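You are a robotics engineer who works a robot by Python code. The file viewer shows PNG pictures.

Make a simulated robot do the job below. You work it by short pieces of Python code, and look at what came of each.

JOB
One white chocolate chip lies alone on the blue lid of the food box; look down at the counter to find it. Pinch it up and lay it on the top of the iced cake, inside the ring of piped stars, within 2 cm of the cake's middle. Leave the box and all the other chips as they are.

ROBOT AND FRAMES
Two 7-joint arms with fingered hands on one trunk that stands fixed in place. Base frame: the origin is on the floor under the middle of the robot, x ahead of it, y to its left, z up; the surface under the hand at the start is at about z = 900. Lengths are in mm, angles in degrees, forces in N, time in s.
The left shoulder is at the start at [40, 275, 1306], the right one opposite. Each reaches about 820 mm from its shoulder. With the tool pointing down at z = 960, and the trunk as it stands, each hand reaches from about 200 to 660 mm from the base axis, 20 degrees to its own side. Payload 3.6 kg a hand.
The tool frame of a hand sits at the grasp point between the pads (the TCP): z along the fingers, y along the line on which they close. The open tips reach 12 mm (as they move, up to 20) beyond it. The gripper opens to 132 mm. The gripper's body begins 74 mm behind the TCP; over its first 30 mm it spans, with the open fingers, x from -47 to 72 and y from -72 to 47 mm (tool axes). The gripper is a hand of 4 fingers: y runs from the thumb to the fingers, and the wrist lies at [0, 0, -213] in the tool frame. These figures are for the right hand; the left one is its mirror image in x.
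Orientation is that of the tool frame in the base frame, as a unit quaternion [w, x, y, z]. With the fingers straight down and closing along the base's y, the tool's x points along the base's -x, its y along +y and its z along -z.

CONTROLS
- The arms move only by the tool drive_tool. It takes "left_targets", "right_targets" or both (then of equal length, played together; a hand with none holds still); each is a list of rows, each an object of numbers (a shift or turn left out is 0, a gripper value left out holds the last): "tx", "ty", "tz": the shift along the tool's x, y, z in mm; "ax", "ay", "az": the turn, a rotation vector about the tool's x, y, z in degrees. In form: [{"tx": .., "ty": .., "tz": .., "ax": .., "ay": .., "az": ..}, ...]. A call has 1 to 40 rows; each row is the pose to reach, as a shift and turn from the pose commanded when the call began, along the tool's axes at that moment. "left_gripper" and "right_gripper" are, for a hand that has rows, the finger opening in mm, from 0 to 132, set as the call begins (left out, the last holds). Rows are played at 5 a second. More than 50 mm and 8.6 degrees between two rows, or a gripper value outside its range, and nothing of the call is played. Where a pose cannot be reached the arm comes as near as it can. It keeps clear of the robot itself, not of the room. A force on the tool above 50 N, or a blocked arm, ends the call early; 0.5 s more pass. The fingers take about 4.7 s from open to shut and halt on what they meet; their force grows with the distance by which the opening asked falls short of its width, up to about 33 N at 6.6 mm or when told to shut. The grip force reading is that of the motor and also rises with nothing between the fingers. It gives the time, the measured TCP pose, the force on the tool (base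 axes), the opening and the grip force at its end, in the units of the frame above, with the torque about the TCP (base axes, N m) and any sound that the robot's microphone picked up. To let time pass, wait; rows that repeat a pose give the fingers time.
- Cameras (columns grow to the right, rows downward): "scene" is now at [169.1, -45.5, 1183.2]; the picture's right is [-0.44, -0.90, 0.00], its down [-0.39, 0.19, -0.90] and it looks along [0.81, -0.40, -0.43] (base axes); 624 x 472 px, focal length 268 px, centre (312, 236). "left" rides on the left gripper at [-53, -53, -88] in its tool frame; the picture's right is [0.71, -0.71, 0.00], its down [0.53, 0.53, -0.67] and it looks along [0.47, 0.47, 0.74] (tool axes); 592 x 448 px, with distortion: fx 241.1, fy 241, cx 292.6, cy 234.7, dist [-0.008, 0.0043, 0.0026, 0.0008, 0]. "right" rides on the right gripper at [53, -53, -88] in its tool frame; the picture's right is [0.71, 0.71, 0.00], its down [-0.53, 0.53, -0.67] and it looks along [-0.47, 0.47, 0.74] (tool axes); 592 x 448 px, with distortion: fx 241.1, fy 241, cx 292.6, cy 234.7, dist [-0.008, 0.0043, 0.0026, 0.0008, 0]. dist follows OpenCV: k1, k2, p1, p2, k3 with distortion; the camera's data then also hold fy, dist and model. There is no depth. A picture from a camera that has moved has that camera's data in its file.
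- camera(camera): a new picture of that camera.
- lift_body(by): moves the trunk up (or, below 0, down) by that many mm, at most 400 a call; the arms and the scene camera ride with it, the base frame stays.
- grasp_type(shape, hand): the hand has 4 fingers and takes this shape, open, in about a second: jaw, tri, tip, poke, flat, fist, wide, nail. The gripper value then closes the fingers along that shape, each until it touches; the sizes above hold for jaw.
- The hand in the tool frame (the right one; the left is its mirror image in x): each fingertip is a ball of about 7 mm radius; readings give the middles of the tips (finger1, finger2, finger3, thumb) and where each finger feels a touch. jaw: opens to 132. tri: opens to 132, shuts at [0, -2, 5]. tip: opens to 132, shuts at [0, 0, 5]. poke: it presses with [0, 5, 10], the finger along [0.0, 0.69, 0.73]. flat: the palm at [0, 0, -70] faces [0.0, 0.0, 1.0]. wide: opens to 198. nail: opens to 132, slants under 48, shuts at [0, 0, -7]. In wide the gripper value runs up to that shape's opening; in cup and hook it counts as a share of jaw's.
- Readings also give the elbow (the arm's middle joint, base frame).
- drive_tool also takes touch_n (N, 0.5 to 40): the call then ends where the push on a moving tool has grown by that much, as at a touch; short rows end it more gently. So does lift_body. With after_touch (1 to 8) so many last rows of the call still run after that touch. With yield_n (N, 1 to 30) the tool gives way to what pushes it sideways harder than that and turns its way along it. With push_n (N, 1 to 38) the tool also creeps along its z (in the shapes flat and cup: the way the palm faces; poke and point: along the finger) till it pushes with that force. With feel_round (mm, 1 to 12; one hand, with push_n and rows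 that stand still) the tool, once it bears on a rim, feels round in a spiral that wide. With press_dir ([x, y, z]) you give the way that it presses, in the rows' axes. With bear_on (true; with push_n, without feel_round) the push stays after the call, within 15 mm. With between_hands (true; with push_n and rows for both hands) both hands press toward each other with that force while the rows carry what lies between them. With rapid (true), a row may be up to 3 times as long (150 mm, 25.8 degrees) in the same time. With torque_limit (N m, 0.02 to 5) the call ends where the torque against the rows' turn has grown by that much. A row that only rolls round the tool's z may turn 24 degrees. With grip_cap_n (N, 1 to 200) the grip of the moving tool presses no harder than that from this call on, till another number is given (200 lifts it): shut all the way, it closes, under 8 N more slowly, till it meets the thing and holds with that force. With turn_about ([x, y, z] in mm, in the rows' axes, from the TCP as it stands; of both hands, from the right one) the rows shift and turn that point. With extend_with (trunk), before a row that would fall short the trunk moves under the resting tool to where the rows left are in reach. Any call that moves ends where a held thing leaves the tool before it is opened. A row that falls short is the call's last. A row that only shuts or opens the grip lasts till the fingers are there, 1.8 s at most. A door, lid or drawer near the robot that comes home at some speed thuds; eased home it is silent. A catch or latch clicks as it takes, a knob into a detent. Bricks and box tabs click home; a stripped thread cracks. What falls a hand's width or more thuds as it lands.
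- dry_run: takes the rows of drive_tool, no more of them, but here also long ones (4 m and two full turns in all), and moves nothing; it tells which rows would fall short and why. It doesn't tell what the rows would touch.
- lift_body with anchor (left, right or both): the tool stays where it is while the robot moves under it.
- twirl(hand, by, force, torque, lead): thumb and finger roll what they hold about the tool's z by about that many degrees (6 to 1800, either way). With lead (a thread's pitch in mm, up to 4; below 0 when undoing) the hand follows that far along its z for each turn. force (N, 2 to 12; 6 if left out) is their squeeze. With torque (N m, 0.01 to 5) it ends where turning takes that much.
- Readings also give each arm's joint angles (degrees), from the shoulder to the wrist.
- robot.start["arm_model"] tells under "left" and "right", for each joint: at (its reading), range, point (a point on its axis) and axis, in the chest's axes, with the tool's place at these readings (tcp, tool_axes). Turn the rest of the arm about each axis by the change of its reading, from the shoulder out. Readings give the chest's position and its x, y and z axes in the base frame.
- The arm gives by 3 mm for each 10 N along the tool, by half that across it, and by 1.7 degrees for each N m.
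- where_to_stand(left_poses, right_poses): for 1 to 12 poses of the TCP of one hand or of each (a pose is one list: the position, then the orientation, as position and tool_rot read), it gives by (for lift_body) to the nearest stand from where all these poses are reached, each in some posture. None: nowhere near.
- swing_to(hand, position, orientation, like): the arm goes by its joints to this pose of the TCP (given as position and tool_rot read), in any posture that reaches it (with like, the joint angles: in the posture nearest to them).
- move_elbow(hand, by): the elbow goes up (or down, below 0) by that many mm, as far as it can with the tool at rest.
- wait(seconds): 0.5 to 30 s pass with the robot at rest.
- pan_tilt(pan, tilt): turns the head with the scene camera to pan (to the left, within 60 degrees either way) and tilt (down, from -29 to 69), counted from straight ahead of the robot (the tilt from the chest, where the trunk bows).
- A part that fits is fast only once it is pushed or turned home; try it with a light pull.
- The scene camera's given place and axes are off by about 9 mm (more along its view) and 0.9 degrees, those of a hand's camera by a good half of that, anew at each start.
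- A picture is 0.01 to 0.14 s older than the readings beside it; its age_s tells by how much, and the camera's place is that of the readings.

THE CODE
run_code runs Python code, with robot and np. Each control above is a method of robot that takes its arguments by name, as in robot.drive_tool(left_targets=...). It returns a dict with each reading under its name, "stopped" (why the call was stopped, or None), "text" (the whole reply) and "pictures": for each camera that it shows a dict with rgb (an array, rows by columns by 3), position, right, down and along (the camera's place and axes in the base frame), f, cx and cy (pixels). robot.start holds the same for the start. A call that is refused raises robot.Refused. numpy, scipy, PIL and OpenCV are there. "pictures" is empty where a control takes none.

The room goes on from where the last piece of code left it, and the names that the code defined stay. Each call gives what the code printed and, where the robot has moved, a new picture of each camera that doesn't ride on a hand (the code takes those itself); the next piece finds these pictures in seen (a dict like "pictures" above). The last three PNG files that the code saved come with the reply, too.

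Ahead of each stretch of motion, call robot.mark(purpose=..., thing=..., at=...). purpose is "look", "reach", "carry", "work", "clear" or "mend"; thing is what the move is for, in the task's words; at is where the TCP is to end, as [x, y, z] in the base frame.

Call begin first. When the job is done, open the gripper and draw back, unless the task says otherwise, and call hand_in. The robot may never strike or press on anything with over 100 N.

Request:
begin()

```text
The code runs in /workdir/runs/start0.
time: 0.0
left_position: [419.0, 16.1, 1212.1]
left_tool_rot: [-0.001, 0.0, 1.0, 0.0]
left_force: [0.2, 0.1, 0.0]
left_ft_torque: [0.01, 0.02, -0.01]
left_opening: 132.2
left_gripper_force: 0.1
left_shape: jaw
left_fingertips: [[-73.4, -0.4, 4.9], [-0.7, 73.0, 5.2], [72.9, 0.3, 5.6], [-0.3, -73.4, 4.7]]
left_joint angles: [103.6, 30.4, -71.6, 87.7, -73.7, 94.6, -10.1]
left_elbow: [339.1, 294.4, 1395.9]
right_position: [354.0, -317.1, 1264.9]
right_tool_rot: [0.0, 0.0, 1.0, -0.001]
right_force: [-0.9, 0.7, -0.5]
right_ft_torque: [0.02, 0.01, -0.03]
right_opening: 132.0
right_gripper_force: 0.2
right_shape: jaw
right_fingertips: [[71.4, 0.1, 4.3], [0.1, 71.3, 4.7], [-71.3, -0.5, 5.2], [-0.1, -73.2, 4.6]]
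right_joint angles: [75.5, 77.3, -37.3, 116.7, 112.7, -113.7, -27.1]
right_elbow: [211.6, -532.2, 1354.5]
trunk travel left (down, up): [-558.0, 118.0]
chest position: [1.4, 0.4, 1280.7]
chest axes: [[1.0, -0.0002, -0.0044], [0.0002, 1.0, 0.0], [0.0044, 0.0, 1.0]]
head pan, tilt: [-26.0, 25.7]
at 0 s; pictures: scene
```

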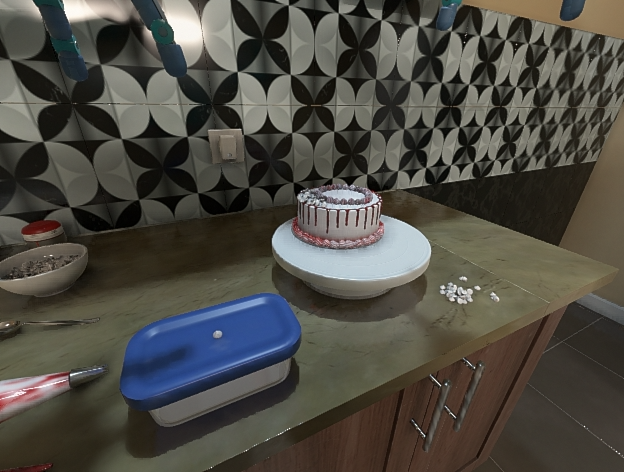

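```python
from PIL import Image
import cv2, json
print(robot.start.keys())
print(robot.start['arm_model'])
def show(p,name,crop=None,s=2):
    im=Image.fromarray(np.asarray(p['rgb']).astype(np.uint8))
    if crop: im=im.crop(crop)
    im=im.resize((int(im.width*s),int(im.height*s)),Image.BICUBIC)
    im.save(name)
P0={}
for c in ['scene','left','right']:
    r=robot.camera(camera=c)
    p=r['pictures'][c]; P0[c]=p
    print(c,{k:v for k,v in p.items() if k!='rgb'})
    show(p,c+'.png')
```

```text
dict_keys(['stopped', 'text', 'time', 'left_position', 'left_tool_rot', 'left_force', 'left_ft_torque', 'left_opening', 'left_gripper_force', 'left_shape', 'left_fingertips', 'left_joint angles', 'left_elbow', 'right_position', 'right_tool_rot', 'right_force', 'right_ft_torque', 'right_opening', 'right_gripper_force', 'right_shape', 'right_fingertips', 'right_joint angles', 'right_elbow', 'trunk travel left (down, up)', 'chest position', 'chest axes', 'head pan, tilt', 'pictures', 'arm_model'])
{'left': {'at': [103.6, 30.43, -71.61, 87.71, -73.68, 94.57, -10.13], 'range': [[-66.0, 170.0], [-23.0, 147.0], [-147.0, 147.0], [2.0, 144.0], [-164.0, 164.0], [-115.0, 115.0], [-172.0, 172.0]], 'point': [[18.9, 214.6, 1.5], [38.4, 275.3, 25.2], [126.9, 289.5, 52.1], [337.5, 293.7, 116.8], [381.0, 208.8, 132.5], [415.2, 16.6, 148.3], [415.5, 16.6, 93.3]], 'axis': [[0.0003, -0.9554, -0.2955], [-0.236, -0.2872, 0.9284], [-0.9459, -0.1512, -0.2872], [0.2942, -0.026, -0.9554], [-0.1747, 0.9813, -0.0805], [0.9845, 0.1756, 0.0042], [-0.0043, 0.0001, 1.0]], 'slides': [False, False, False, False, False, False, False], 'tcp': [416.1, 16.6, -64.6], 'tool_axes': [[-1.0, 0.0002, -0.0043], [0.0002, 1.0, -0.0001], [0.0043, -0.0001, -1.0]]}, 'right': {'at': [75.48, 77.32, -37.29, 116.71, 112.73, -113.69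, -27.12], 'range': [[-66.0, 170.0], [-23.0, 147.0], [-147.0, 147.0], [2.0, 144.0], [-164.0, 164.0], [-115.0, 115.0], [-172.0, 172.0]], 'point': [[18.9, -214.5, 1.5], [38.3, -278.1, 15.9], [83.4, -359.1, 28.8], [209.4, -534.2, 74.0], [269.5, -475.4, 121.6], [350.9, -315.8, 200.7], [351.1, -315.7, 145.7]], 'axis': [[-0.0003, -0.9553, 0.2956], [-0.2499, -0.2861, -0.925], [0.482, -0.8653, 0.1374], [-0.5166, -0.154, 0.8422], [0.4155, 0.815, 0.4039], [0.8901, -0.4557, 0.0038], [0.0044, 0.0003, -1.0]], 'slides': [False, False, False, False, False, False, False], 'tcp': [351.8, -315.7, -12.2], 'tool_axes': [[-1.0, -0.0002, -0.0044], [-0.0002, 1.0, 0.0003], [0.0044, 0.0003, -1.0]]}}
scene {'position': array([ 169.1,  -45.5, 1183.2]), 'right': array([-4.389e-01, -8.985e-01,  3.000e-04]), 'down': array([-0.3906,  0.1904, -0.9007]), 'along': array([ 0.8092, -0.3955, -0.4345]), 'f': 268.4, 'cx': 312.0, 'cy': 236.0, 'age_s': 0.034}
left {'position': array([ 471. ,  -37.8, 1300.4]), 'right': array([-7.074e-01, -7.068e-01,  5.000e-04]), 'down': array([-0.5251,  0.526 ,  0.6691]), 'along': array([-0.4731,  0.4731, -0.7432]), 'f': 241.1, 'cx': 292.6, 'cy': 234.7, 'fy': 241.0, 'dist': array([-0.008 ,  0.0043,  0.0026,  0.0008,  0.    ]), 'model': 'radial', 'age_s': 0.03}
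right {'position': array([ 302.1, -370.2, 1354.1]), 'right': array([-0.7067,  0.7075,  0.0011]), 'down': array([0.5265, 0.5248, 0.6688]), 'along': array([ 0.4726,  0.4732, -0.7434]), 'f': 241.1, 'cx': 292.6, 'cy': 234.7, 'fy': 241.0, 'dist': array([-0.008 ,  0.0043,  0.0026,  0.0008,  0.    ]), 'model': 'radial', 'age_s': 0.051}
at 0 s; pictures: scene.png, left.png, right.png
```

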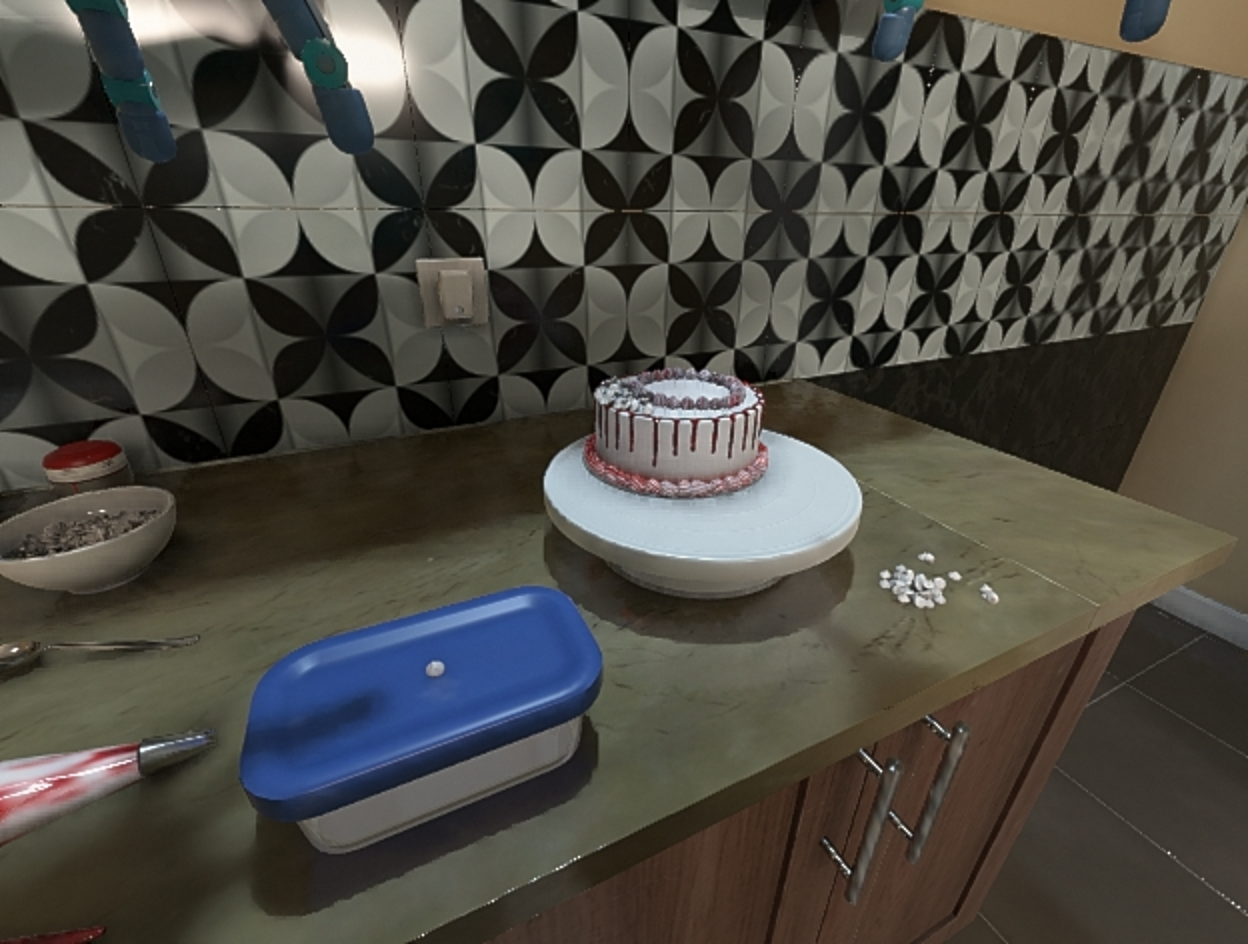

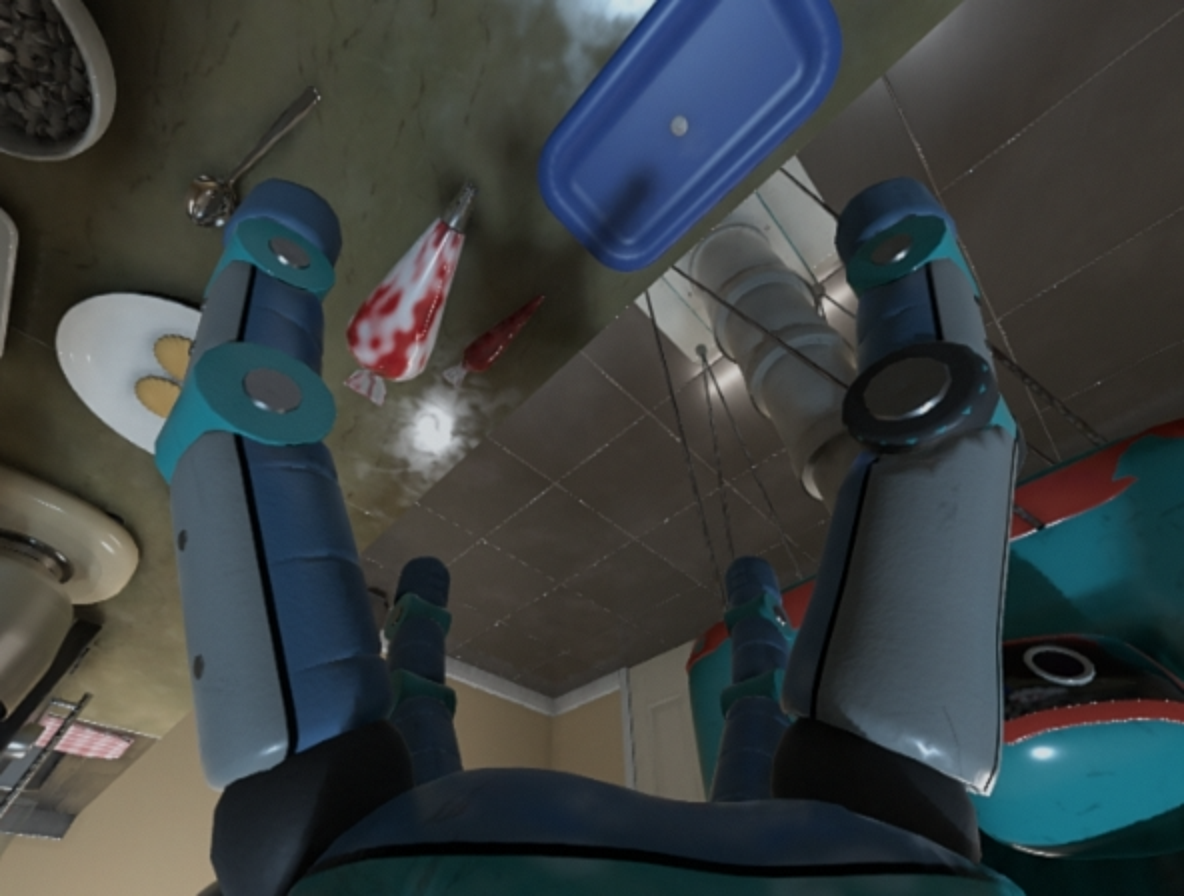

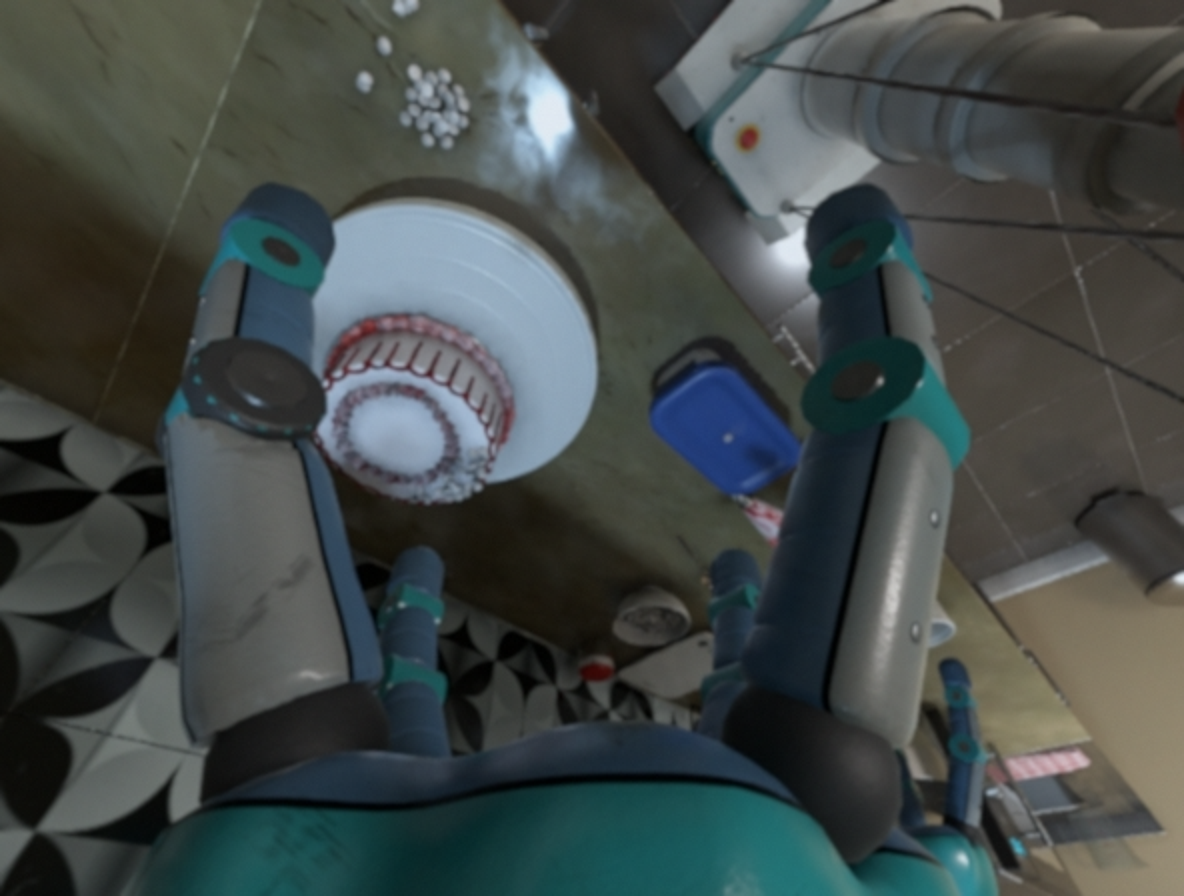

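```python
def ray(p,u,v):
    if 'dist' in p:
        K=np.array([[p['f'],0,p['cx']],[0,p['fy'],p['cy']],[0,0,1]])
        x,y=cv2.undistortPoints(np.array([[[u,v]]],float),K,np.array(p['dist'],float))[0,0]
    else:
        x=(u-p['cx'])/p['f']; y=(v-p['cy'])/p['f']
    d=x*np.array(p['right'])+y*np.array(p['down'])+np.array(p['along'])
    return np.array(p['position'],float),d/np.linalg.norm(d)
def tri(rays):
    A=np.zeros((3,3));b=np.zeros(3)
    for o,d in rays:
        M=np.eye(3)-np.outer(d,d);A+=M;b+=M@o
    X=np.linalg.solve(A,b)
    return X,[float(np.linalg.norm(np.cross(X-o,d))) for o,d in rays]
def atz(p,u,v,z):
    o,d=ray(p,u,v); return o+d*(z-o[2])/d[2]
def proj(p,X):
    X=np.atleast_2d(X)-np.array(p['position'])
    c=np.stack([X@np.array(p['right']),X@np.array(p['down']),X@np.array(p['along'])],1)
    if 'dist' in p:
        K=np.array([[p['f'],0,p['cx']],[0,p['fy'],p['cy']],[0,0,1]])
        return cv2.projectPoints(c,np.zeros(3),np.zeros(3),K,np.array(p['dist'],float))[0][:,0]
    return np.stack([c[:,0]/c[:,2]*p['f']+p['cx'],c[:,1]/c[:,2]*p['f']+p['cy']],1)
R=[ray(P0['scene'],217.3,334),ray(P0['left'],339.3,62.5),ray(P0['right'],363.7,218.8)]
print(tri(R)); print(tri(R[:2])); print(tri(R[1:])); print(tri([R[0],R[2]]))
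show(P0['scene'],'a.png',(260,160,440,310),6)
show(P0['right'],'b.png',(140,90,310,270),6)
im=Image.new('RGB',(1200,400))
for i,(c,u,v) in enumerate([('scene',217,334),('left',339,62),('right',364,219)]):
    im.paste(Image.fromarray(P0[c]['rgb']).crop((u-10,v-10,u+10,v+10)).resize((400,400),Image.NEAREST),(400*i,0))
im.save('c.png')
```

```text
(array([410.50483709, -49.08761336, 962.47195872]), [2.840186543418429, 3.5645650057472955, 5.407237869351719])
(array([406.88738029, -48.94598898, 962.23386842]), [0.8528375219002948, 0.8528375219002905])
(array([411.34198972, -51.29447185, 968.73358923]), [3.606202948754717, 3.606202948754812])
(array([415.66393519, -46.72109688, 957.10997285]), [2.6799671515419057, 2.6799671515418764])
at 0 s; pictures: a.png, b.png, c.png
```

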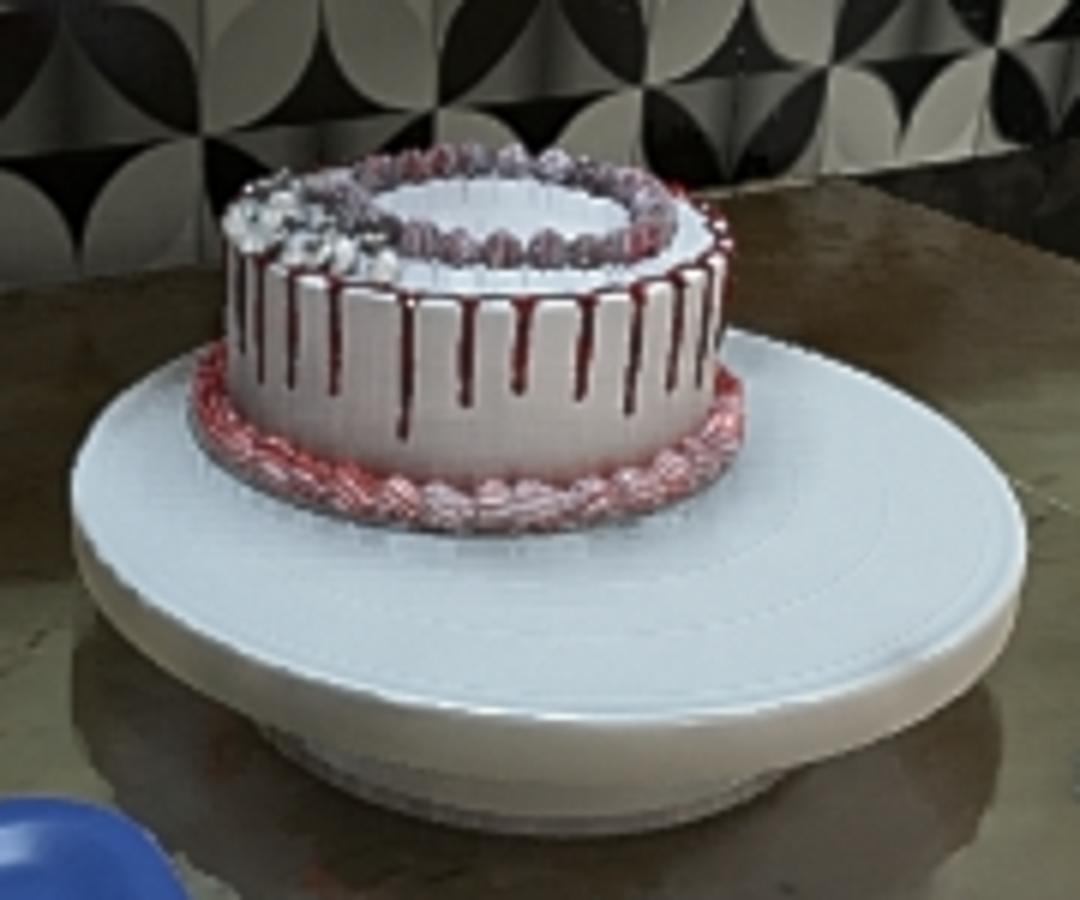

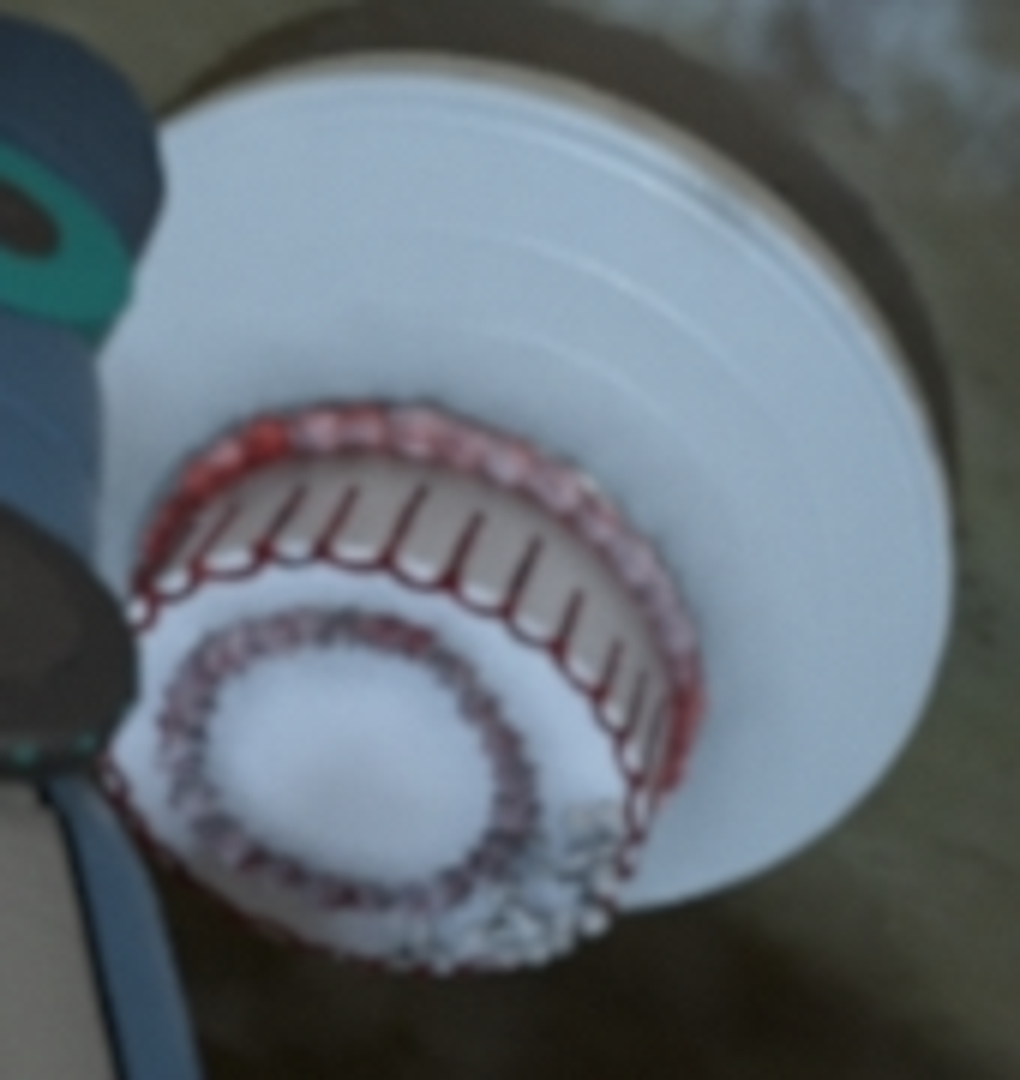

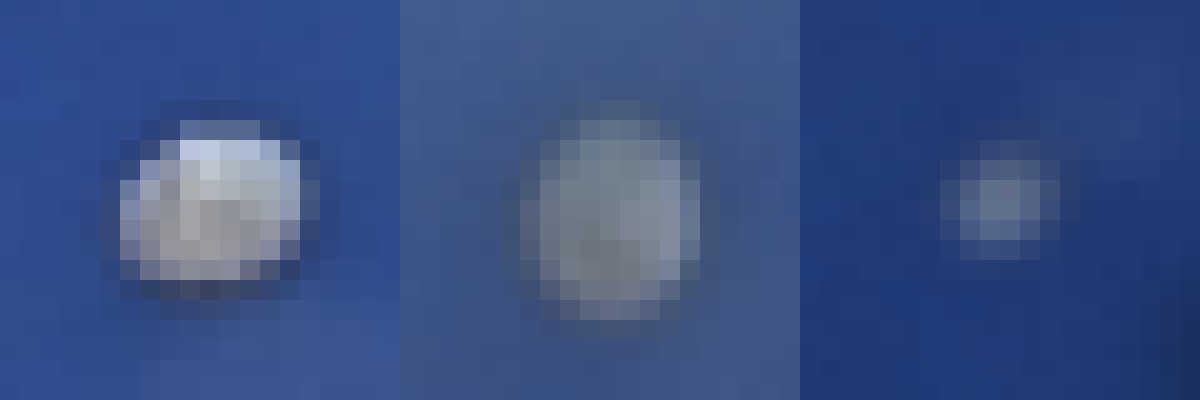

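```python
from scipy.optimize import least_squares
S=lambda pts:[(260+x/6-0.5,160+y/6-0.5) for x,y in pts]
Rr=lambda pts:[(140+x/6-0.5,90+y/6-0.5) for x,y in pts]
rimS=S([(232,245),(262,260),(295,272),(337,283),(408,295),(468,298),(525,298),(587,294),(640,284),(682,272),(710,257),(728,235),(712,208),(680,190)])
rimR=Rr([(150,620),(200,585),(265,565),(330,555),(390,565),(450,588),(505,615),(558,650),(598,695),(622,735),(635,780),(638,830),(625,875),(110,770),(135,820),(175,862),(240,910),(310,945),(380,965)])
def fit(sets,x0):
    def res(x):
        out=[]
        for p,pts in sets:
            for u,v in pts:
                X=atz(p,u,v,x[2]); out.append(np.hypot(X[0]-x[0],X[1]-x[1])-x[3])
        return out
    r=least_squares(res,x0); return r.x,np.round(r.fun,1)
print(fit([(P0['scene'],rimS),(P0['right'],rimR)],[530,-290,1030,70]))
print(tri([ray(P0['scene'],*S([(500,208)])[0]),ray(P0['right'],*Rr([(347,765)])[0])]))
ringR=Rr([(350,628),(440,655),(500,730),(518,800),(480,865),(400,895),(310,880),(230,840),(180,760),(200,675),(270,635)])
for z in [1020,1030,1040]:
    X=np.array([atz(P0['right'],u,v,z) for u,v in ringR])
    r=least_squares(lambda x:np.hypot(X[:,0]-x[0],X[:,1]-x[1])-x[2],[530,-290,45]);print(z,r.x)
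# loose chips on counter for z check
print(tri([ray(P0['scene'],463,278.5),ray(P0['right'],182,40)]))
print(tri([ray(P0['scene'],477,288),ray(P0['right'],192,22)]))
```

```text
(array([ 589.6468534 , -300.14640135, 1032.52848602,   75.3285959 ]), array([ 0.1, -0.9, -0.9, -0.4,  1.3,  1.3,  2.4,  4.1,  4.6,  6.1,  7. ,
        8.2,  7.1,  5.3, -6.5, -6.8, -6.7, -4.4, -4.5, -5.2, -4.4, -2.7,
       -2.3, -1.8, -1.6, -0.5,  0.7, -1.3, -0.1, -0.6, -0.3,  1.2,  2.6]))
(array([ 584.31186076, -310.49148313, 1036.6511981 ]), [2.944341791514061, 2.9443417915142187])
1020 [ 603.55060494 -303.37633291   49.39859586]
1030 [ 594.52783892 -305.37644304   47.92003865]
1040 [ 585.50507197 -307.37655281   46.44148141]
(array([ 424.53774255, -473.35296265,  898.89464735]), [8.46110786227626, 8.461107862276437])
(array([ 396.65432345, -473.74384425,  895.81774825]), [8.610038243995518, 8.61003824399542])
at 0 s; pictures: none, as the robot has not moved
```

```python
from scipy.spatial.transform import Rotation as Rot
def Rq(q): return Rot.from_quat([q[1],q[2],q[3],q[0]])
def qR(R):
    x,y,z,w=R.as_quat(); return [float(w),float(x),float(y),float(z)]
DOWN=Rq([0,0,1,0])
def Ryaw(a): return Rot.from_euler('z',a,degrees=True)*DOWN
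def rows_from(p0,R0,poses):
    out=[]
    for p,R in poses:
        t=R0.inv().apply(np.array(p,float)-np.array(p0,float)); a=(R0.inv()*R).as_rotvec(degrees=True)
        out.append(dict(tx=float(t[0]),ty=float(t[1]),tz=float(t[2]),ax=float(a[0]),ay=float(a[1]),az=float(a[2])))
    return out
def ease(n): 
    t=np.arange(1,n+1)/n; return 3*t**2-2*t**3
def bez(pts,s):
    pts=[np.array(p,float) for p in pts]
    while len(pts)>1: pts=[a*(1-s)+b*s for a,b in zip(pts[:-1],pts[1:])]
    return pts[0]
def path(pts,R0,R1,n):
    rv=(R0.inv()*R1).as_rotvec()
    return [(bez(pts,s),R0*Rot.from_rotvec(rv*s)) for s in ease(n)]
st=robot.start
print(robot.where_to_stand(left_poses=[[410,-49,965]+qR(DOWN),[588,-305,1040]+qR(DOWN)])['text'])
print(robot.where_to_stand(right_poses=[[410,-49,965]+qR(Ryaw(28)),[588,-305,1040]+qR(DOWN),[588,-305,1110]+qR(DOWN)])['text'])
print('thing at left',atz(P0['left'],65,280,900),atz(P0['left'],55,50,950))
pr=np.array(st['right_position']);RR=Rq(st['right_tool_rot']);pl=np.array(st['left_position']);RL=Rq(st['left_tool_rot'])
n=16
pathR=path([pr,[400,-110,1170],[410,-49,1060]],RR,Ryaw(28),n)
pathL=path([pl,[400,200,1212]],RL,RL,10); pathL+= [pathL[-1]]*(n-10)
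rr=rows_from(pr,RR,pathR); rl=rows_from(pl,RL,pathL)
for a,b in zip(pathR,pathL): print(np.round(a[0]),np.round(b[0]))
print(robot.dry_run(left_targets=rl,right_targets=rr)['text'])
show(P0['scene'],'a.png',(430,265,510,315),12)
```

```text
by: None
by: 100.0
thing at left [535.84194489 765.41053604 900.        ] [647.93812805 175.09162168 950.        ]
[ 355. -312. 1263.] [ 418.   21. 1212.]
[ 358. -300. 1257.] [ 417.   35. 1212.]
[ 362. -280. 1247.] [ 415.   56. 1212.]
[ 367. -256. 1235.] [ 412.   81. 1212.]
[ 373. -229. 1220.] [ 410.  108. 1212.]
[ 380. -201. 1203.] [ 407.  135. 1212.]
[ 385. -173. 1185.] [ 404.  160. 1212.]
[ 391. -147. 1166.] [ 402.  181. 1212.]
[ 396. -123. 1147.] [ 401.  195. 1212.]
[ 400. -102. 1128.] [ 400.  200. 1212.]
[ 403.  -85. 1110.] [ 400.  200. 1212.]
[ 406.  -72. 1094.] [ 400.  200. 1212.]
[ 408.  -62. 1080.] [ 400.  200. 1212.]
[ 409.  -55. 1069.] [ 400.  200. 1212.]
[ 410.  -50. 1062.] [ 400.  200. 1212.]
[ 410.  -49. 1060.] [ 400.  200. 1212.]
every row is in reach
left fingertips at the last pose, as now bent (base frame): [[472.0, 200.0, 1209.0], [399.0, 273.0, 1209.0], [326.0, 200.0, 1209.0], [399.0, 127.0, 1209.0]]
right fingertips at the last pose, as now bent (base frame): [[346.0, -81.0, 1057.0], [376.0, 16.0, 1057.0], [473.0, -13.0, 1057.0], [444.0, -112.0, 1057.0]]
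at 0 s; pictures: scene, a.png
```

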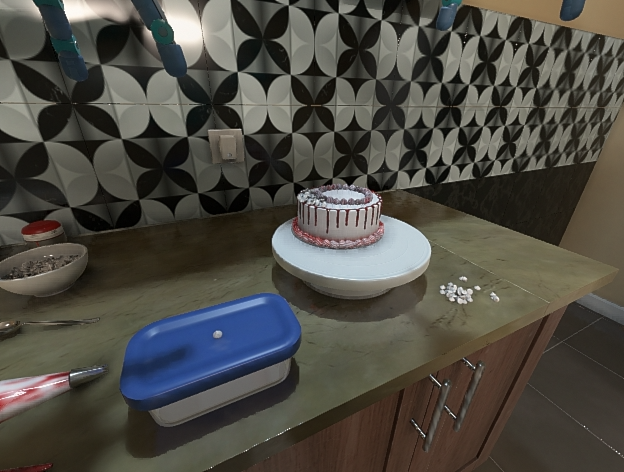

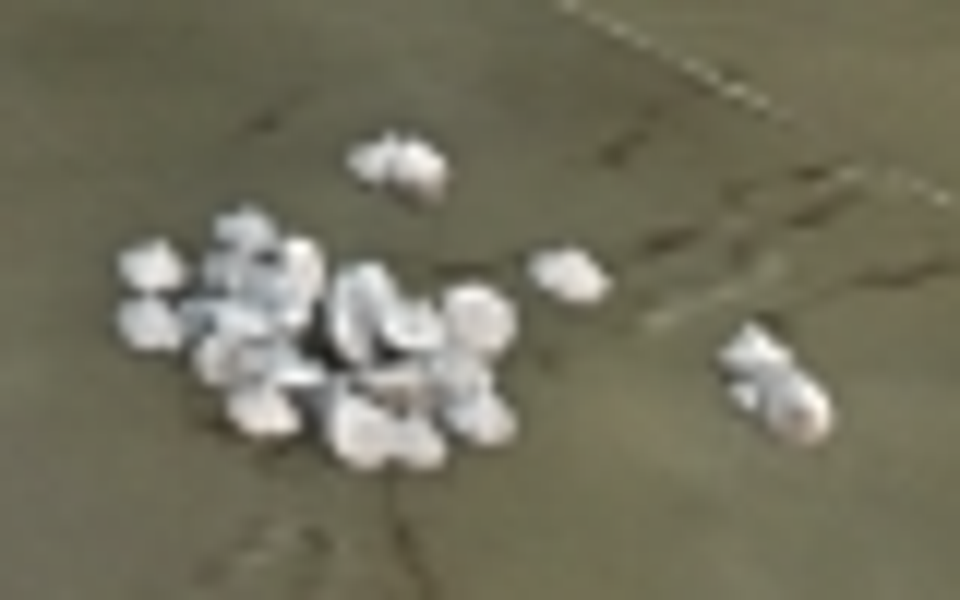

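```python
for z in [1035,1045,1060,1075,1090,1110]:
    print(z,robot.where_to_stand(right_poses=[[588,-305,z]+qR(DOWN)])['text'], robot.where_to_stand(right_poses=[[595,-305,z]+qR(DOWN)])['text'])
print('chip',robot.where_to_stand(right_poses=[[410,-49,960]+qR(Ryaw(28))])['text'])
full=[(np.array([410,-49,1060]),Ryaw(28)),([410,-49,960],Ryaw(28)),([410,-49,1040],Ryaw(28)),([480,-160,1085],Ryaw(15)),([588,-305,1085],DOWN),([588,-305,1035],DOWN),([588,-305,1085],DOWN),([450,-305,1150],DOWN)]
print(robot.dry_run(right_targets=rows_from(pr,RR,full),left_targets=rows_from(pl,RL,[([400,200,1212],RL)]*len(full)))['text'])
```

```text
1035 by: 0.0 by: 0.0
1045 by: 0.0 by: 0.0
1060 by: 0.0 by: 0.0
1075 by: 0.0 by: 0.0
1090 by: 0.0 by: 0.0
1110 by: 0.0 by: 0.0
chip by: 100.0
every row is in reach
left fingertips at the last pose, as now bent (base frame): [[472.0, 200.0, 1209.0], [399.0, 273.0, 1209.0], [326.0, 200.0, 1209.0], [399.0, 127.0, 1209.0]]
right fingertips at the last pose, as now bent (base frame): [[378.0, -303.0, 1147.0], [450.0, -231.0, 1147.0], [522.0, -303.0, 1147.0], [450.0, -376.0, 1147.0]]
at 0 s; pictures: scene
```

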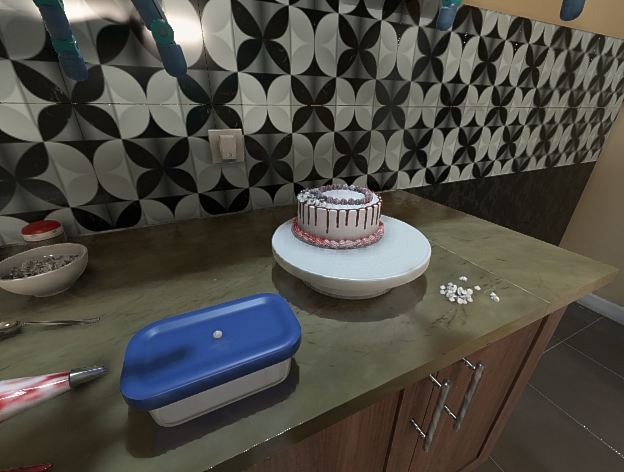

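```python
robot.mark(purpose="reach",thing="the white chocolate chip on the blue lid",at=[410,-49,962])
r=robot.grasp_type(shape="nail",hand="right")
print(r['right_fingertips'],r['right_opening'])
n=18
cmdp=np.array([410,-49,1035.]);cmdR=Ryaw(28)
pathR=path([pr,[402,-100,1165],cmdp],RR,cmdR,n)
pathL=path([pl,[400,200,1212]],RL,RL,10); pathL+= [pathL[-1]]*(n-10)
r=robot.drive_tool(left_targets=rows_from(pl,RL,pathL),right_targets=rows_from(pr,RR,pathR),right_gripper=22)
print(r['text'])
r1=r
c=robot.camera(camera='right');P1=c['pictures']['right'];show(P1,'right.png')
S1=robot.camera(camera='scene')['pictures']['scene'];show(S1,'scene.png',(80,130,380,430),4)
print({k:v for k,v in P1.items() if k!='rgb'});print({k:v for k,v in S1.items() if k!='rgb'})
```

```text
[[94.6, -1.0, -8.2], [0.1, 71.3, 4.7], [-93.6, 1.2, -7.8], [-0.1, -73.2, 4.6]] 132.1
time: 5.6
left_position: [398.4, 201.0, 1211.7]
left_tool_rot: [-0.001, 0.0, 1.0, 0.0]
left_force: [-0.6, 0.1, -1.2]
left_ft_torque: [-0.02, -0.04, 0.01]
left_opening: 132.2
left_gripper_force: 0.0
left_shape: jaw
left_fingertips: [[-73.4, -0.4, 4.9], [-0.7, 73.0, 5.2], [72.9, 0.3, 5.6], [-0.3, -73.4, 4.7]]
left_joint angles: [93.8, 62.4, -67.2, 111.7, -71.5, 96.2, -19.0]
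left_elbow: [280.8, 459.7, 1387.2]
right_position: [409.1, -48.4, 1038.3]
right_tool_rot: [0.002, -0.24, 0.971, 0.001]
right_force: [0.3, 0.5, -0.7]
right_ft_torque: [0.0, -0.02, 0.01]
right_opening: 21.8
right_gripper_force: 0.1
right_shape: nail
right_fingertips: [[92.7, 0.4, -6.7], [0.2, 16.7, -7.0], [-91.8, 0.2, -6.0], [0.3, -18.4, -6.3]]
right_joint angles: [78.7, 29.6, -72.1, 98.7, 82.7, -89.3, -34.2]
right_elbow: [347.3, -330.8, 1259.3]
left joints allow a turn about the tool's z of: [150.0, -200.0]
right joints allow a turn about the tool's z of: [210.0, -130.0]
trunk travel left (down, up): [-558.0, 118.0]
chest position: [1.3, 0.5, 1280.3]
chest axes: [[1.0, -0.0001, -0.0044], [0.0001, 1.0, 0.0], [0.0044, 0.0, 1.0]]
head pan, tilt: [-26.0, 25.7]
{'position': array([ 387.4, -121.7, 1125.6]), 'right': array([-9.550e-01,  2.963e-01,  5.000e-04]), 'down': array([0.2199, 0.7075, 0.6717]), 'along': array([ 0.1987,  0.6416, -0.7408]), 'f': 241.1, 'cx': 292.6, 'cy': 234.7, 'fy': 241.0, 'dist': array([-0.008 ,  0.0043,  0.0026,  0.0008,  0.    ]), 'model': 'radial', 'age_s': 0.026}
{'position': array([ 169.1,  -45.4, 1182.9]), 'right': array([-4.388e-01, -8.986e-01,  4.000e-04]), 'down': array([-0.3905,  0.1904, -0.9007]), 'along': array([ 0.8093, -0.3954, -0.4345]), 'f': 268.4, 'cx': 312.0, 'cy': 236.0, 'age_s': 0.042}
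at 6 s; pictures: scene, right.png, scene.png
```

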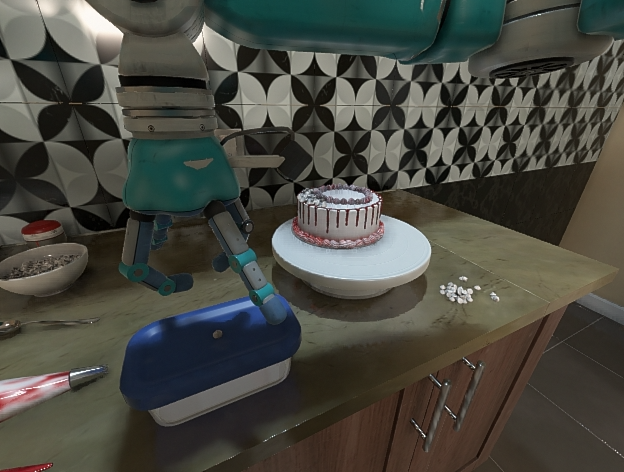

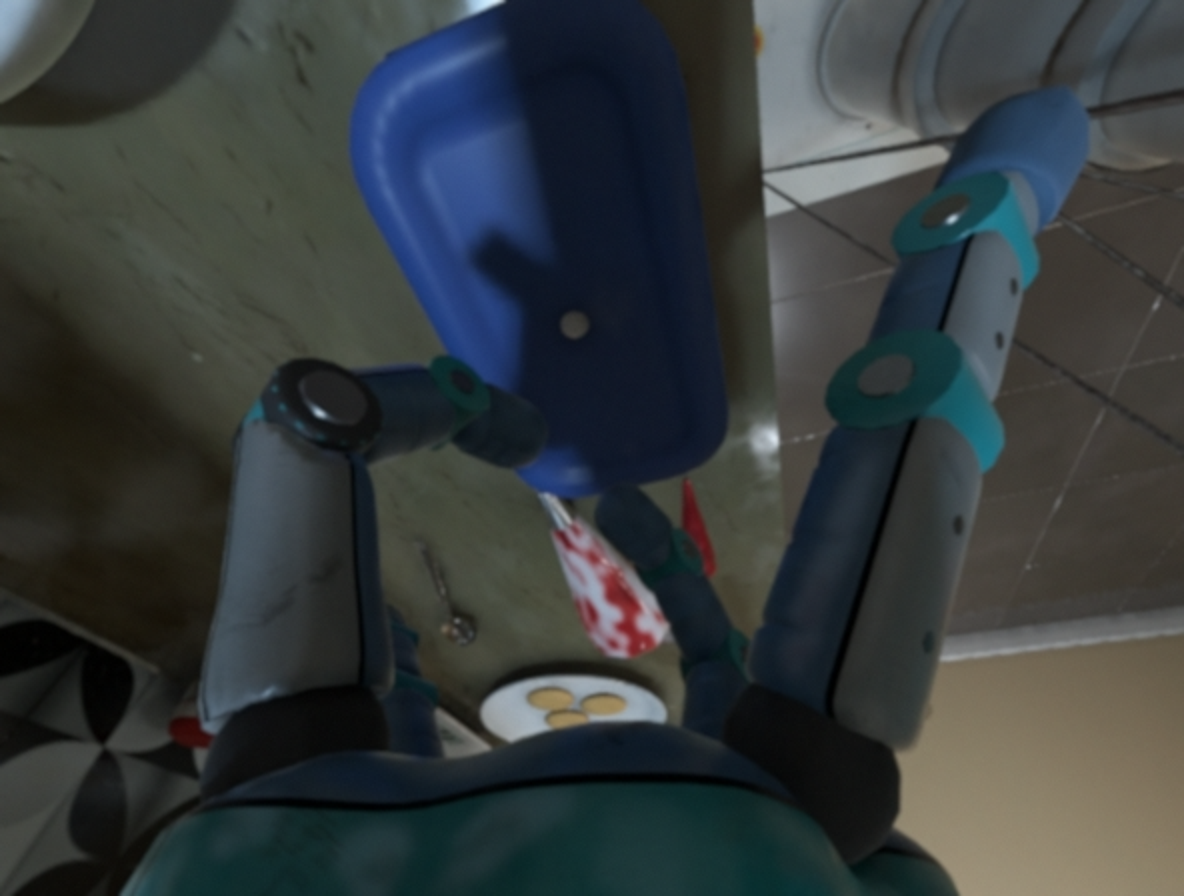

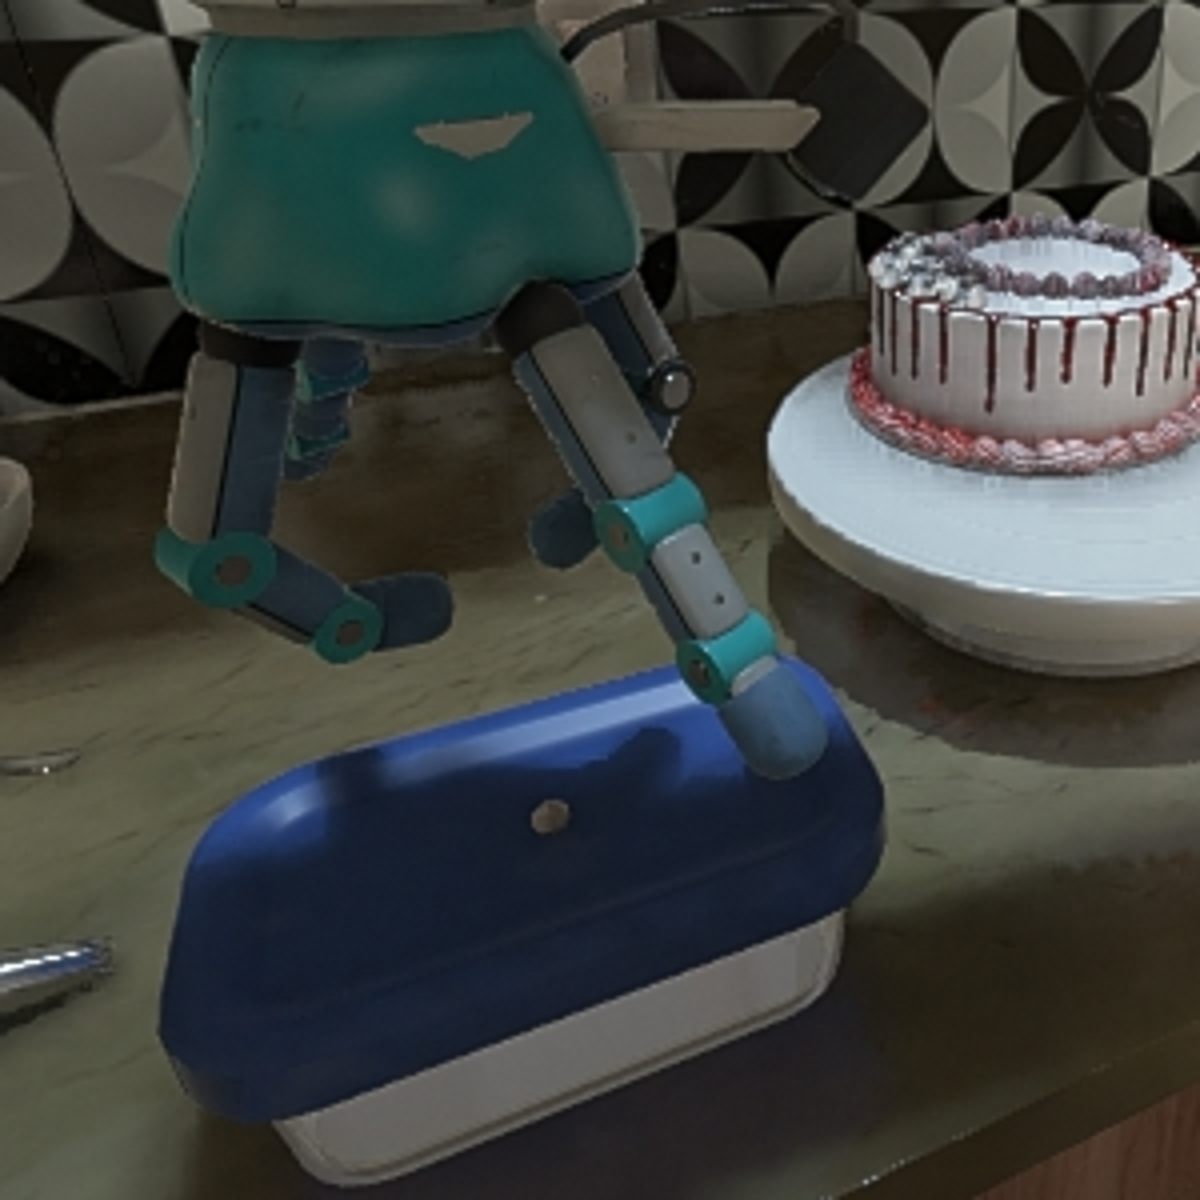

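```python
def tips_base(r): 
    return np.array(r['right_position'])+Rq(r['right_tool_rot']).apply(np.array(r['right_fingertips']))
def overlay(p,r,name,crop,s,extra=[]):
    im=np.array(Image.fromarray(p['rgb']).crop(crop).resize(((crop[2]-crop[0])*s,(crop[3]-crop[1])*s),Image.BICUBIC))
    im=(255*(im/255.)**0.6).astype(np.uint8).copy()
    for X,rad,col in [(X,7,(255,255,0)) for X in tips_base(r)]+[(X,rad,(255,0,0)) for X,rad in extra]:
        X=np.array(X,float);d=X-p['position'];d/=np.linalg.norm(d);a=np.cross(d,[0,0,1.]);a/=np.linalg.norm(a);b=np.cross(d,a)
        pts=proj(p,[X+rad*(np.cos(t)*a+np.sin(t)*b) for t in np.linspace(0,2*np.pi,40)])
        pts=((pts+0.5-np.array(crop[:2]))*s).astype(np.int32)
        cv2.polylines(im,[pts],True,col,1)
    Image.fromarray(im).save(name)
overlay(P1,r1,'a.png',(130,20,570,340),3)
overlay(S1,r1,'b.png',(110,190,310,350),6)
def blob(p,u,v,w=12):
    a=p['rgb'][v-w:v+w+1,u-w:u+w+1].astype(float)[...,0]
    bg=np.median(a);fg=np.median(a[w-2:w+3,w-2:w+3]);m=np.clip((a-bg)/(fg-bg),0,1)>0.5
    n,lab=cv2.connectedComponents(m.astype(np.uint8));m=lab==lab[w,w]
    ys,xs=np.nonzero(m);return u-w+xs.mean(),v-w+ys.mean(),np.ptp(xs)+1,np.ptp(ys)+1,m.sum()
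b1=blob(P1,287,162);print(b1)
rs=ray(P0['scene'],217.1,333.8);rl_=ray(P0['left'],339.1,62.4);r0=ray(P0['right'],363.6,218.8);rh=ray(P1,*b1[:2])
print(tri([rs,rh]),tri([rl_,rh]),tri([r0,rh]),tri([rs,rl_,r0,rh]),sep='\n')
for z in [950,955,960,965]: print(atz(P1,b1[0],b1[1],z))
Rt=Rq(r1['right_tool_rot']);pt=np.array(r1['right_position'])
def intool(p,u,v,x):
    o,d=ray(p,u,v);o=Rt.inv().apply(o-pt);d=Rt.inv().apply(d);return o+d*(x-o[0])/d[0]
for nm,(u,v),x in [('pip',(232,568),10),('dip',(349,633),9),('tip',(422,607),0)]:
    print(nm,intool(S1,80+u/4-.5,130+v/4-.5,x))
for nm,(u,v),x in [('pip',(335,398),10),('dip',(459,380),9),('tip',(515,432),0)]:
    print(nm,intool(P1,u/2-.5,v/2-.5,x))
```

```text
(np.float64(286.77941176470586), np.float64(162.11764705882354), np.int64(13), np.int64(13), np.int64(136))
(array([414.83089407, -47.1650263 , 956.02608407]), [1.0529146400551845, 1.052914640055066])
(array([410.88448269, -50.92927505, 970.6313679 ]), [2.6252154577976965, 2.625215457797691])
(array([414.62964509, -50.50599095, 965.27222719]), [0.8651983870478894, 0.8651983870479174])
(array([411.81766955, -48.95989332, 962.24766469]), [3.2837932786592487, 4.650483846083819, 4.343836163340948, 2.4573034114728505])
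[416.32354563 -43.42705306 950.        ]
[415.49998226 -45.65578161 955.        ]
[414.67641889 -47.88451017 960.        ]
[413.85285552 -50.11323873 965.        ]
pip [ 10.          56.26946379 -35.8137637 ]
dip [  9.          39.84845734 -10.93793804]
tip [ 2.84217094e-14  2.03514458e+01 -2.42418020e+00]
pip [ 10.         -53.24657735 -39.83331581]
dip [  9.         -39.82466991 -19.18324649]
tip [  0.         -22.11756734  -8.50336827]
at 6 s; pictures: a.png, b.png
```

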